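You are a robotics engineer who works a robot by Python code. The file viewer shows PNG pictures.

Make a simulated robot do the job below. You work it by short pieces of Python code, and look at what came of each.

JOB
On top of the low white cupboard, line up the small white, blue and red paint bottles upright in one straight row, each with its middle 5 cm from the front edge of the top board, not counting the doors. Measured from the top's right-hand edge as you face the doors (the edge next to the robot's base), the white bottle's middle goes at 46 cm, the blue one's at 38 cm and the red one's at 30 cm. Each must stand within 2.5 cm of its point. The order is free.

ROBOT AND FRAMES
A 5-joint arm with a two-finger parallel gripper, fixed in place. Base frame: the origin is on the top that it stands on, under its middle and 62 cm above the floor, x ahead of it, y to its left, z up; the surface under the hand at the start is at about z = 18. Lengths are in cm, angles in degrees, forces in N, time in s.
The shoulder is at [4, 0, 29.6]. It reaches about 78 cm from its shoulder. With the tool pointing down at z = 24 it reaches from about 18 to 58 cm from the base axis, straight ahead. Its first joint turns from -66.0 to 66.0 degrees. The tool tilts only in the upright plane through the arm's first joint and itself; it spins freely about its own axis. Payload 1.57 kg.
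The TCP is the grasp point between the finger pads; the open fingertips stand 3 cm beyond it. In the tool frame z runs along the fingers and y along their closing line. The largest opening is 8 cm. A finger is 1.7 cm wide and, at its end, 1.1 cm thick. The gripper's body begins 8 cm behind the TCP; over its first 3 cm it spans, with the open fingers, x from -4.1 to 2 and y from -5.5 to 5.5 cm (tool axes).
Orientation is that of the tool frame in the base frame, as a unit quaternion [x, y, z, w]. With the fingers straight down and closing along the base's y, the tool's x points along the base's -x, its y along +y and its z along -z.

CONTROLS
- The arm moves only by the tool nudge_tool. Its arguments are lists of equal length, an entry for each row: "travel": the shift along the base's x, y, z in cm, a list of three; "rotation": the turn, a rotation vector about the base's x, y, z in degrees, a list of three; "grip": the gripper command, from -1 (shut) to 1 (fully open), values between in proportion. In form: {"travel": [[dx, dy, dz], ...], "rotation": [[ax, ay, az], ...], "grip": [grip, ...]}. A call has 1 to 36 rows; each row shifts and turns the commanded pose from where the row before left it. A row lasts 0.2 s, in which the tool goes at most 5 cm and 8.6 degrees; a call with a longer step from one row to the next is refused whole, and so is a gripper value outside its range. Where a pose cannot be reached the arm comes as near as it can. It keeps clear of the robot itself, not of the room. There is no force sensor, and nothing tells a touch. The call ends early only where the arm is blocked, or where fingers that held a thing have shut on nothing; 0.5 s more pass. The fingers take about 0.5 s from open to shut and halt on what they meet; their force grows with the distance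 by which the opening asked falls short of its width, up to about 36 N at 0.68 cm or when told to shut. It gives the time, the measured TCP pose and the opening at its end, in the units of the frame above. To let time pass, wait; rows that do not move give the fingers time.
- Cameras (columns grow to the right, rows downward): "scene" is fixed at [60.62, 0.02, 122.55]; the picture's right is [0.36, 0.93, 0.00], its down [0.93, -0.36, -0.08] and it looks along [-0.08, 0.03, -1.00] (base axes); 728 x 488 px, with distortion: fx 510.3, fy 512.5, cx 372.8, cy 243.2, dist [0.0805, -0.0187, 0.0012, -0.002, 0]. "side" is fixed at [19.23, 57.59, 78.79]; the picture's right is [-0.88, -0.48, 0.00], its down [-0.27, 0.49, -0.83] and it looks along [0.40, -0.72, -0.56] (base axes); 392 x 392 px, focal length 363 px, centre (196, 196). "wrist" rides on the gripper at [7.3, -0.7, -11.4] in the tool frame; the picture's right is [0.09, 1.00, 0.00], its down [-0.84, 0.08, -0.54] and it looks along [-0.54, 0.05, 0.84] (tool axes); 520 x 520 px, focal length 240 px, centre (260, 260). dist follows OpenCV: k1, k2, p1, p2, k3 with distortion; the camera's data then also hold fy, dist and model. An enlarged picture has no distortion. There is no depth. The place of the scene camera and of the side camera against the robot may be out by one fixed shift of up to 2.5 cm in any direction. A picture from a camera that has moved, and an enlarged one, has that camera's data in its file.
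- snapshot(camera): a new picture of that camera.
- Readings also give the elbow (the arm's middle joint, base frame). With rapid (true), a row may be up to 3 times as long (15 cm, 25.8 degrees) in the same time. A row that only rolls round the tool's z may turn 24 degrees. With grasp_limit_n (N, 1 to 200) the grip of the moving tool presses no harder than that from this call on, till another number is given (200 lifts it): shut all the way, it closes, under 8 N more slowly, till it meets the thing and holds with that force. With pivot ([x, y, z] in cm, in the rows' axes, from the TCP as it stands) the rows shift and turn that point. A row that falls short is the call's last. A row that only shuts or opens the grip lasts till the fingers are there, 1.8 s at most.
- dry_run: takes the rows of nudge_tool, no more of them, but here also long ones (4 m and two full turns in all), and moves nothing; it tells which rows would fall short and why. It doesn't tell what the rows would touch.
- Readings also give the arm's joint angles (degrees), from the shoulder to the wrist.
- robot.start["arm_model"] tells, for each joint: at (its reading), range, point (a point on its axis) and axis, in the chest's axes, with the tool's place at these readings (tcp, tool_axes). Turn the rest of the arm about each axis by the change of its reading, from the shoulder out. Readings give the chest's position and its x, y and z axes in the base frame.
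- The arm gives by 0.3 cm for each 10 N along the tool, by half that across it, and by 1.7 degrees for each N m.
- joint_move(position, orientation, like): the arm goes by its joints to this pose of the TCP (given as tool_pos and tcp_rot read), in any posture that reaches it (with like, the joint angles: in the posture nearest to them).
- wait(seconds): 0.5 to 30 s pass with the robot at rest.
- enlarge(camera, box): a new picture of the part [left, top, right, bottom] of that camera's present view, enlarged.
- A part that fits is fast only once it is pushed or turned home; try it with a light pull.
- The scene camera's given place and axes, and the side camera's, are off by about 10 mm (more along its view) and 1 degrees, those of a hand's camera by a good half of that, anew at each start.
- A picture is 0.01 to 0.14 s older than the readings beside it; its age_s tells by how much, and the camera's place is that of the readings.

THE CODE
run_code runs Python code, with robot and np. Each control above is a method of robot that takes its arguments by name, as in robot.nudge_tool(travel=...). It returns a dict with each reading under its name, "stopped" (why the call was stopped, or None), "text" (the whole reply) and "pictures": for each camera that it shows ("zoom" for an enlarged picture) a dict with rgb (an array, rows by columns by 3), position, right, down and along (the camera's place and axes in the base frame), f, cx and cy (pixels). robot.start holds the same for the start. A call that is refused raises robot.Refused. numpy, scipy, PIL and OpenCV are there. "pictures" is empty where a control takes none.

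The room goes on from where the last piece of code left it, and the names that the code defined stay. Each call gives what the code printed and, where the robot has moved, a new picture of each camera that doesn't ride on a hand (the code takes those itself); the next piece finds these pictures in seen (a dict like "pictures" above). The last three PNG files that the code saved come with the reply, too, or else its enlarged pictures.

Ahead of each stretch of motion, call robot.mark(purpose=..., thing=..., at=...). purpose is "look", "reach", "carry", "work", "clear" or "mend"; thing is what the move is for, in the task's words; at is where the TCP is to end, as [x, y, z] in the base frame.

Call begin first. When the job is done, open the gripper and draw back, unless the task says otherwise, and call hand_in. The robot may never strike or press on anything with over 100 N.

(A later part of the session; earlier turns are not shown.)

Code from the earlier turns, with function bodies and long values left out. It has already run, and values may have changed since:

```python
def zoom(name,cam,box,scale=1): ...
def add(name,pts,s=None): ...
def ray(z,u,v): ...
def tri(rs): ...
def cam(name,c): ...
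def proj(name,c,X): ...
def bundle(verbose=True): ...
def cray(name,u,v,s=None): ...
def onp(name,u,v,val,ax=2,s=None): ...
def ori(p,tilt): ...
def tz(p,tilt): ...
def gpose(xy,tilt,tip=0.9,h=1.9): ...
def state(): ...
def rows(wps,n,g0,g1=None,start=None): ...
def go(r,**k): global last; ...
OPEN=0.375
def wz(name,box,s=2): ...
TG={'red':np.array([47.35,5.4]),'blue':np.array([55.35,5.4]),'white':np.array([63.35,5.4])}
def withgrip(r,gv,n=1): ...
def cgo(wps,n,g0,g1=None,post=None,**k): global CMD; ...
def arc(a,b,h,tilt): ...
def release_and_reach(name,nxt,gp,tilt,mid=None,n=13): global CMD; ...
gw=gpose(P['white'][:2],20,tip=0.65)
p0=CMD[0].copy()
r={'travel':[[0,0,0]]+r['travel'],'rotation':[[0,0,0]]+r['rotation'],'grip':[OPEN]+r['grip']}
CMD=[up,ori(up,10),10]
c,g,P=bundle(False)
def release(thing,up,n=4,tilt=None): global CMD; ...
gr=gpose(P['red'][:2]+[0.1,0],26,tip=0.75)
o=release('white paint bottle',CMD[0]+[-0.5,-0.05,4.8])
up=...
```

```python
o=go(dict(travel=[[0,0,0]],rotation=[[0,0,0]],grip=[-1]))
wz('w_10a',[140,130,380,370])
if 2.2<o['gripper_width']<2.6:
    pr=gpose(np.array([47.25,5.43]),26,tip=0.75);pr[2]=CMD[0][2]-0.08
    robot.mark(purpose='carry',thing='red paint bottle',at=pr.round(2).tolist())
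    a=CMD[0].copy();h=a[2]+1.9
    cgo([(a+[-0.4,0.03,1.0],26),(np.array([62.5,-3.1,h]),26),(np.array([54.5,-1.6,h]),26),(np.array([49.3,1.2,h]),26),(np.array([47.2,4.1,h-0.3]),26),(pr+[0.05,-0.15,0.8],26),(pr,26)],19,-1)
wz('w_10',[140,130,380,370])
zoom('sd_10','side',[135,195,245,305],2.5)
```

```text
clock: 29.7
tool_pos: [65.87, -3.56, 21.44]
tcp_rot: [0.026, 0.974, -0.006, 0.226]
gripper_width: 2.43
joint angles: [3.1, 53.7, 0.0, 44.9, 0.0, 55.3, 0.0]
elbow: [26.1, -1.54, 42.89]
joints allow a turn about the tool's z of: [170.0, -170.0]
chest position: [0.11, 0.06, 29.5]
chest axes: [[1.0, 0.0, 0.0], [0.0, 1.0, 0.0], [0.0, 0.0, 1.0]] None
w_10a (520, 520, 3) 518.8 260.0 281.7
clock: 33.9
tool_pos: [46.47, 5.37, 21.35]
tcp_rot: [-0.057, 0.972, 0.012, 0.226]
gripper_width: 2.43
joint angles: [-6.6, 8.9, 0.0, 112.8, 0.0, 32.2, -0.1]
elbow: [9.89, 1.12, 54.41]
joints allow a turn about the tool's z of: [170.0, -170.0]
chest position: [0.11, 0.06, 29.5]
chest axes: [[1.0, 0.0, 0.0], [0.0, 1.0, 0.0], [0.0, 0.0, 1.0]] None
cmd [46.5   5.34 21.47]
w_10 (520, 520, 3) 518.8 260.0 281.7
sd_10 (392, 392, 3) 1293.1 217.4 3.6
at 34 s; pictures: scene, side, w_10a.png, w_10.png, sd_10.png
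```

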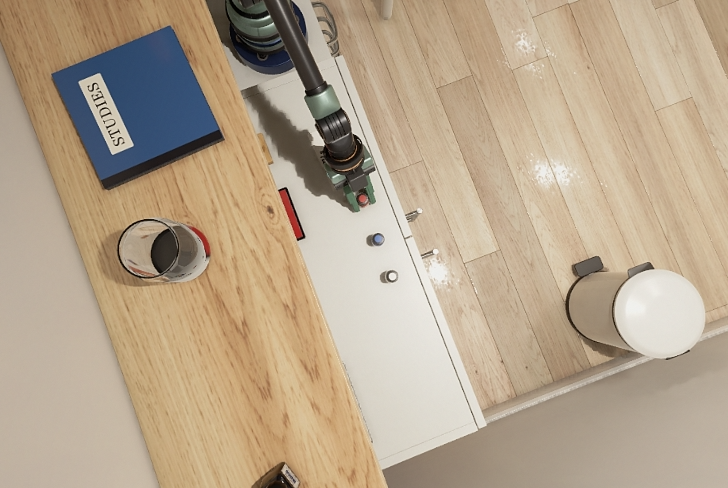

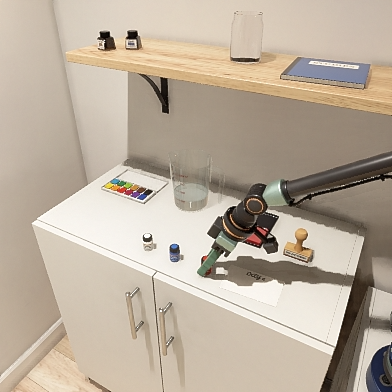

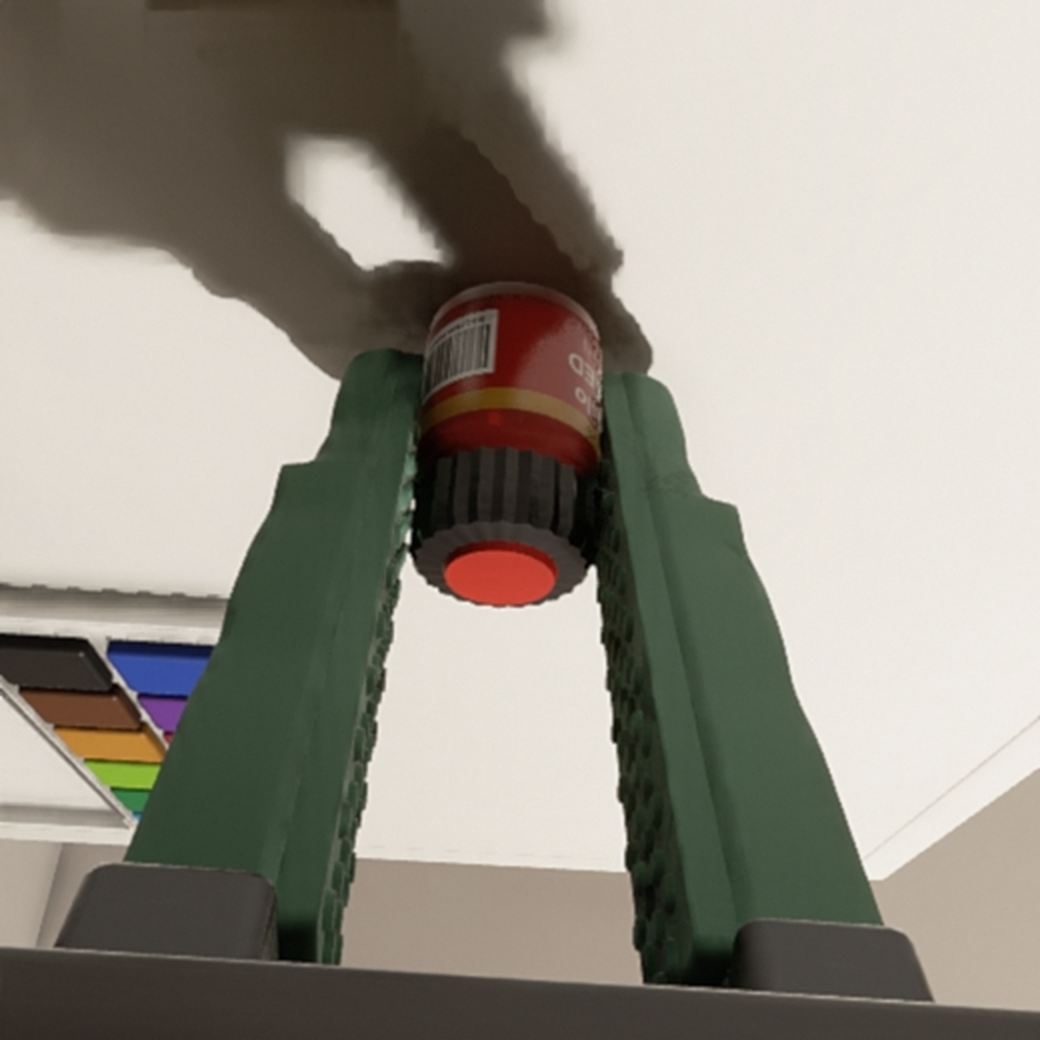

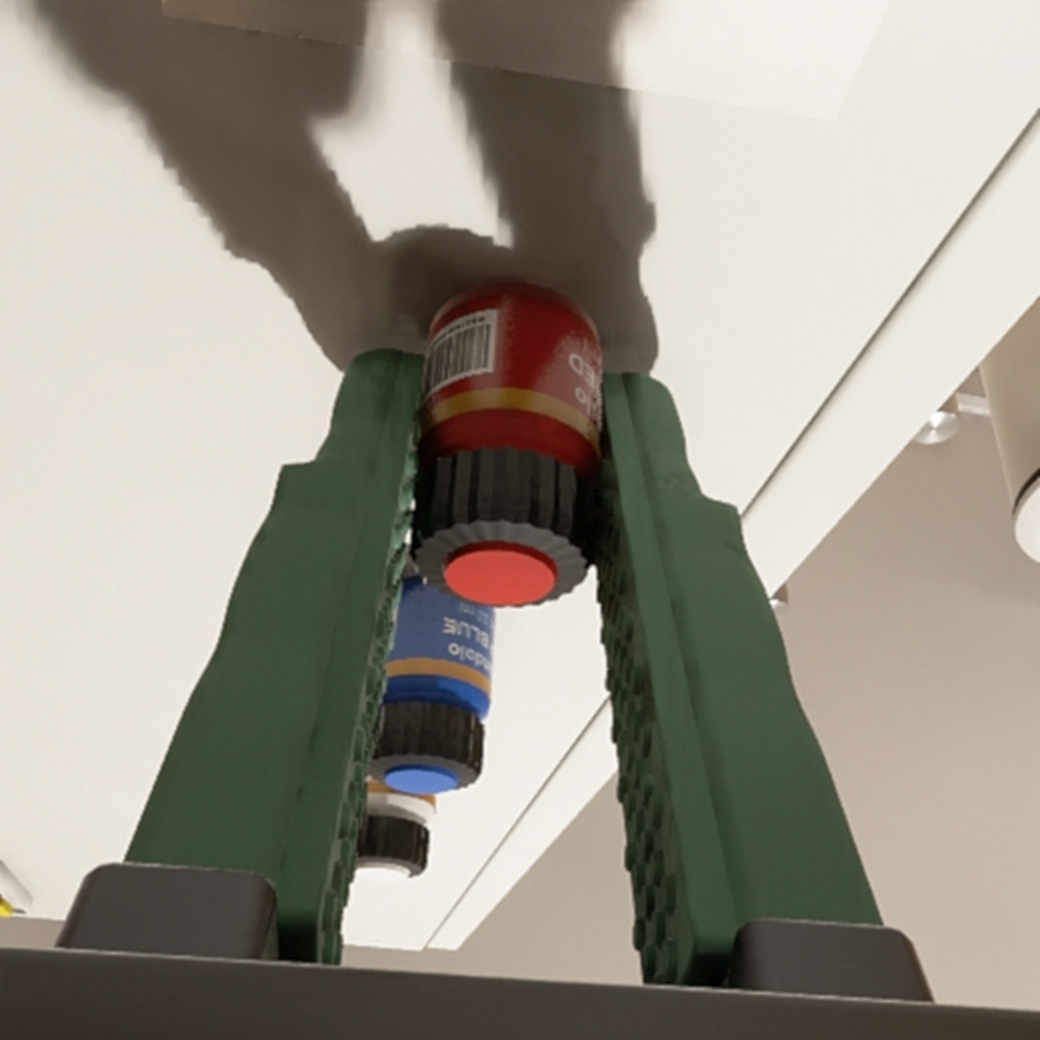

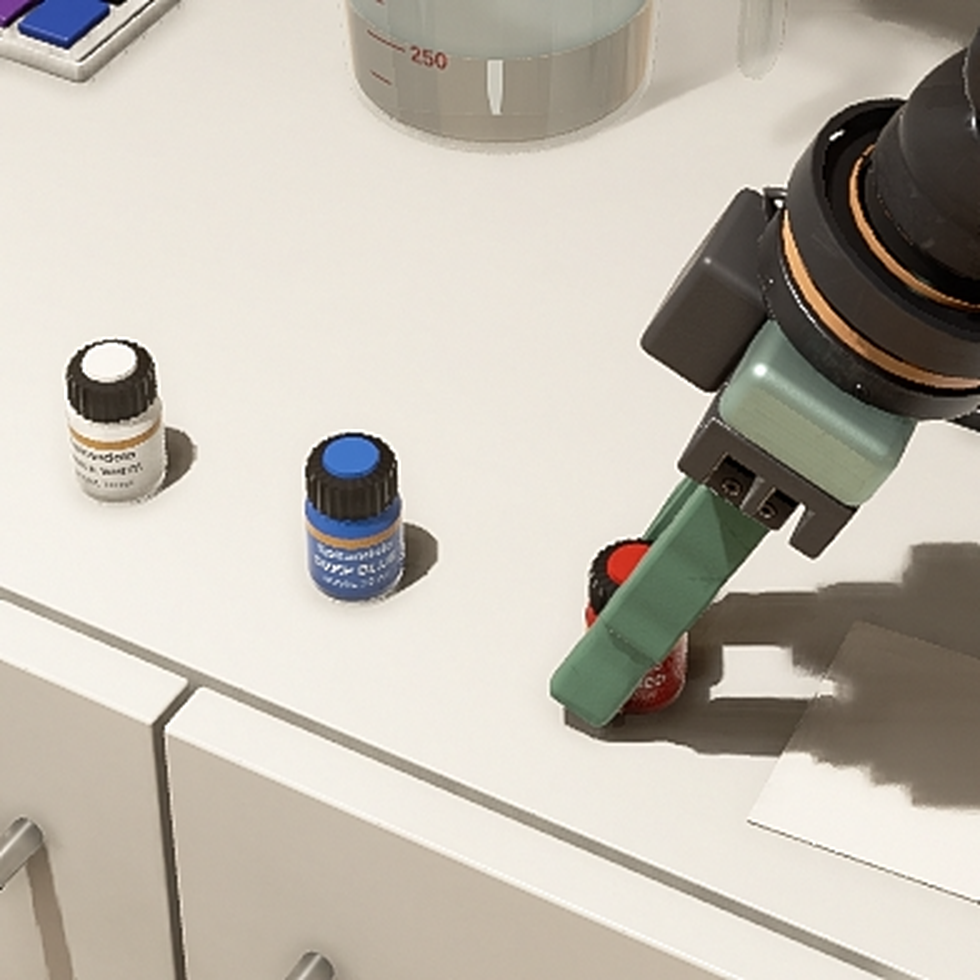

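```python
o=release('red paint bottle',np.array([41.8,4.8,33.0]),n=8,tilt=15)
zoom('sc_end','scene',[270,40,480,300],1.5)
zoom('sd_end','side',[135,195,245,305],2.5)
wz('w_end',[140,130,380,370])
```

```text
clock: 36.6
tool_pos: [41.69, 4.81, 33.05]
tcp_rot: [-0.056, 0.99, 0.007, 0.13]
gripper_width: 5.54
joint angles: [-6.6, -0.4, 0.0, 98.0, 0.0, 67.6, 0.1]
elbow: [6.3, 0.55, 55.46]
joints allow a turn about the tool's z of: [170.0, -170.0]
chest position: [0.11, 0.06, 29.5]
chest axes: [[1.0, 0.0, 0.0], [0.0, 1.0, 0.0], [0.0, 0.0, 1.0]] None
sc_end (485, 728, 3) 964.4 359.5 378.4
sd_end (392, 392, 3) 1293.1 217.4 3.6
w_end (520, 520, 3) 518.8 260.0 281.7
at 37 s; pictures: scene, side, sc_end.png, sd_end.png, w_end.png
```

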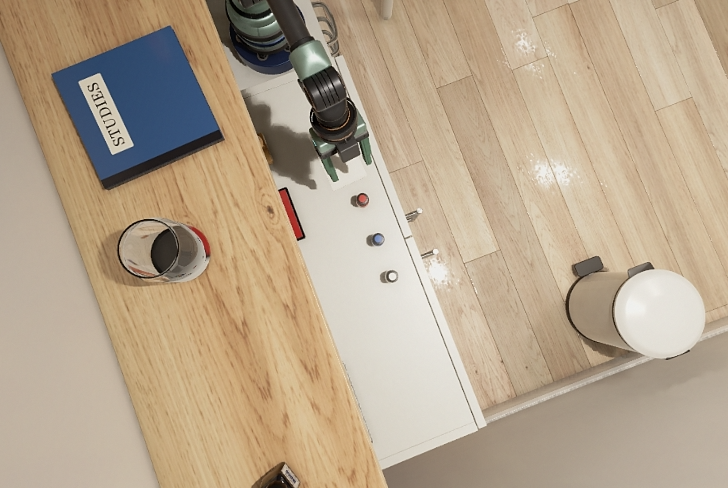

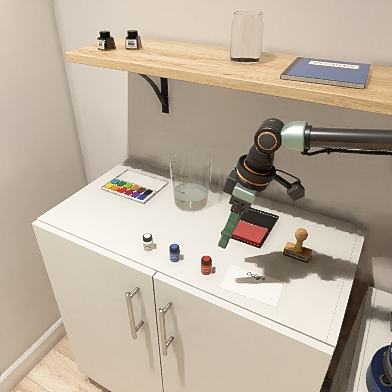

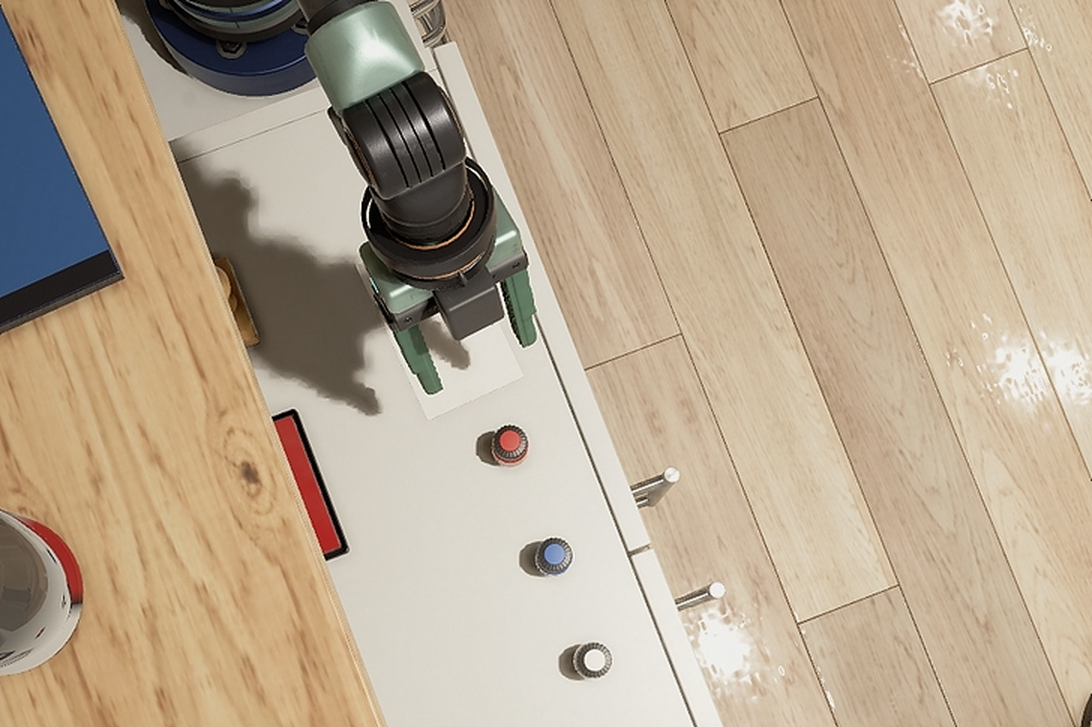

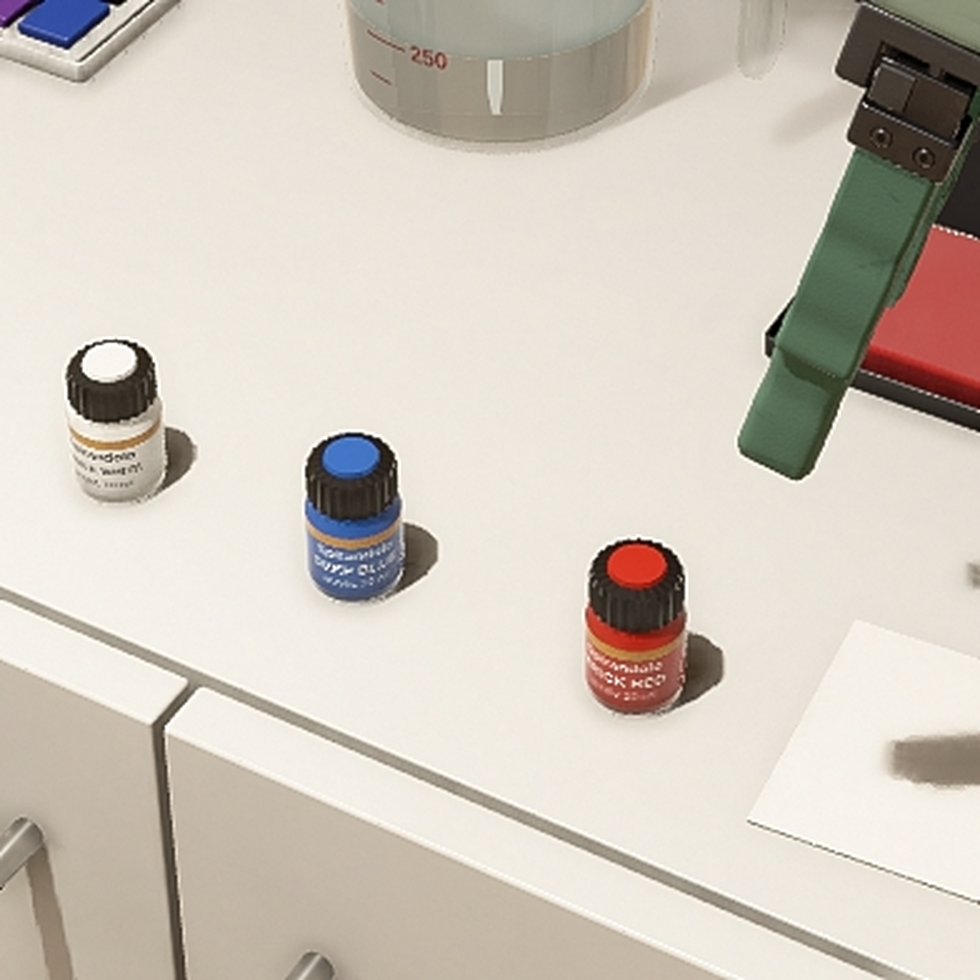

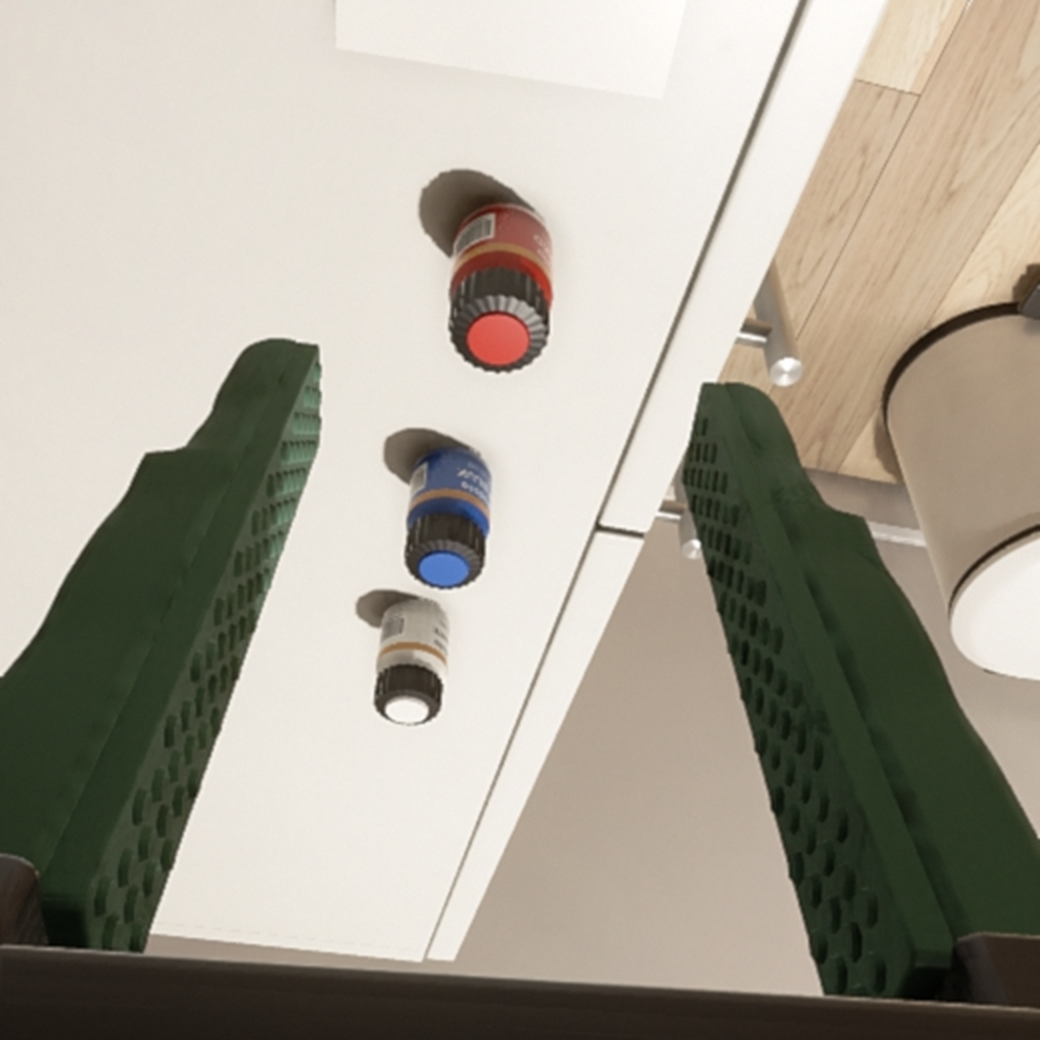

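```python
E={'red':[(509,440),(637,565),(498,339)],'blue':[(554,553),(350,456),(444,569)],'white':[(594,659),(110,360),(407,710)]}
for k,v in E.items():
    X=tri([cray(n,*uv) for n,uv in zip(('sc_end','sd_end','w_end'),v)])
    print(k,X.round(2),'from right edge',round(X[0]-P['cR'][0],1),'from front',round(P['cR'][1]-X[1],1))
```

```text
red [47.03  5.35 22.24] from right edge 29.9 from front 5.1
blue [55.45  5.43 22.28] from right edge 38.3 from front 5.1
white [63.19  5.35 22.28] from right edge 46.1 from front 5.1
at 37 s; pictures: none, as the robot has not moved
```

Request:
hand_in()

```text
Handed in.
```

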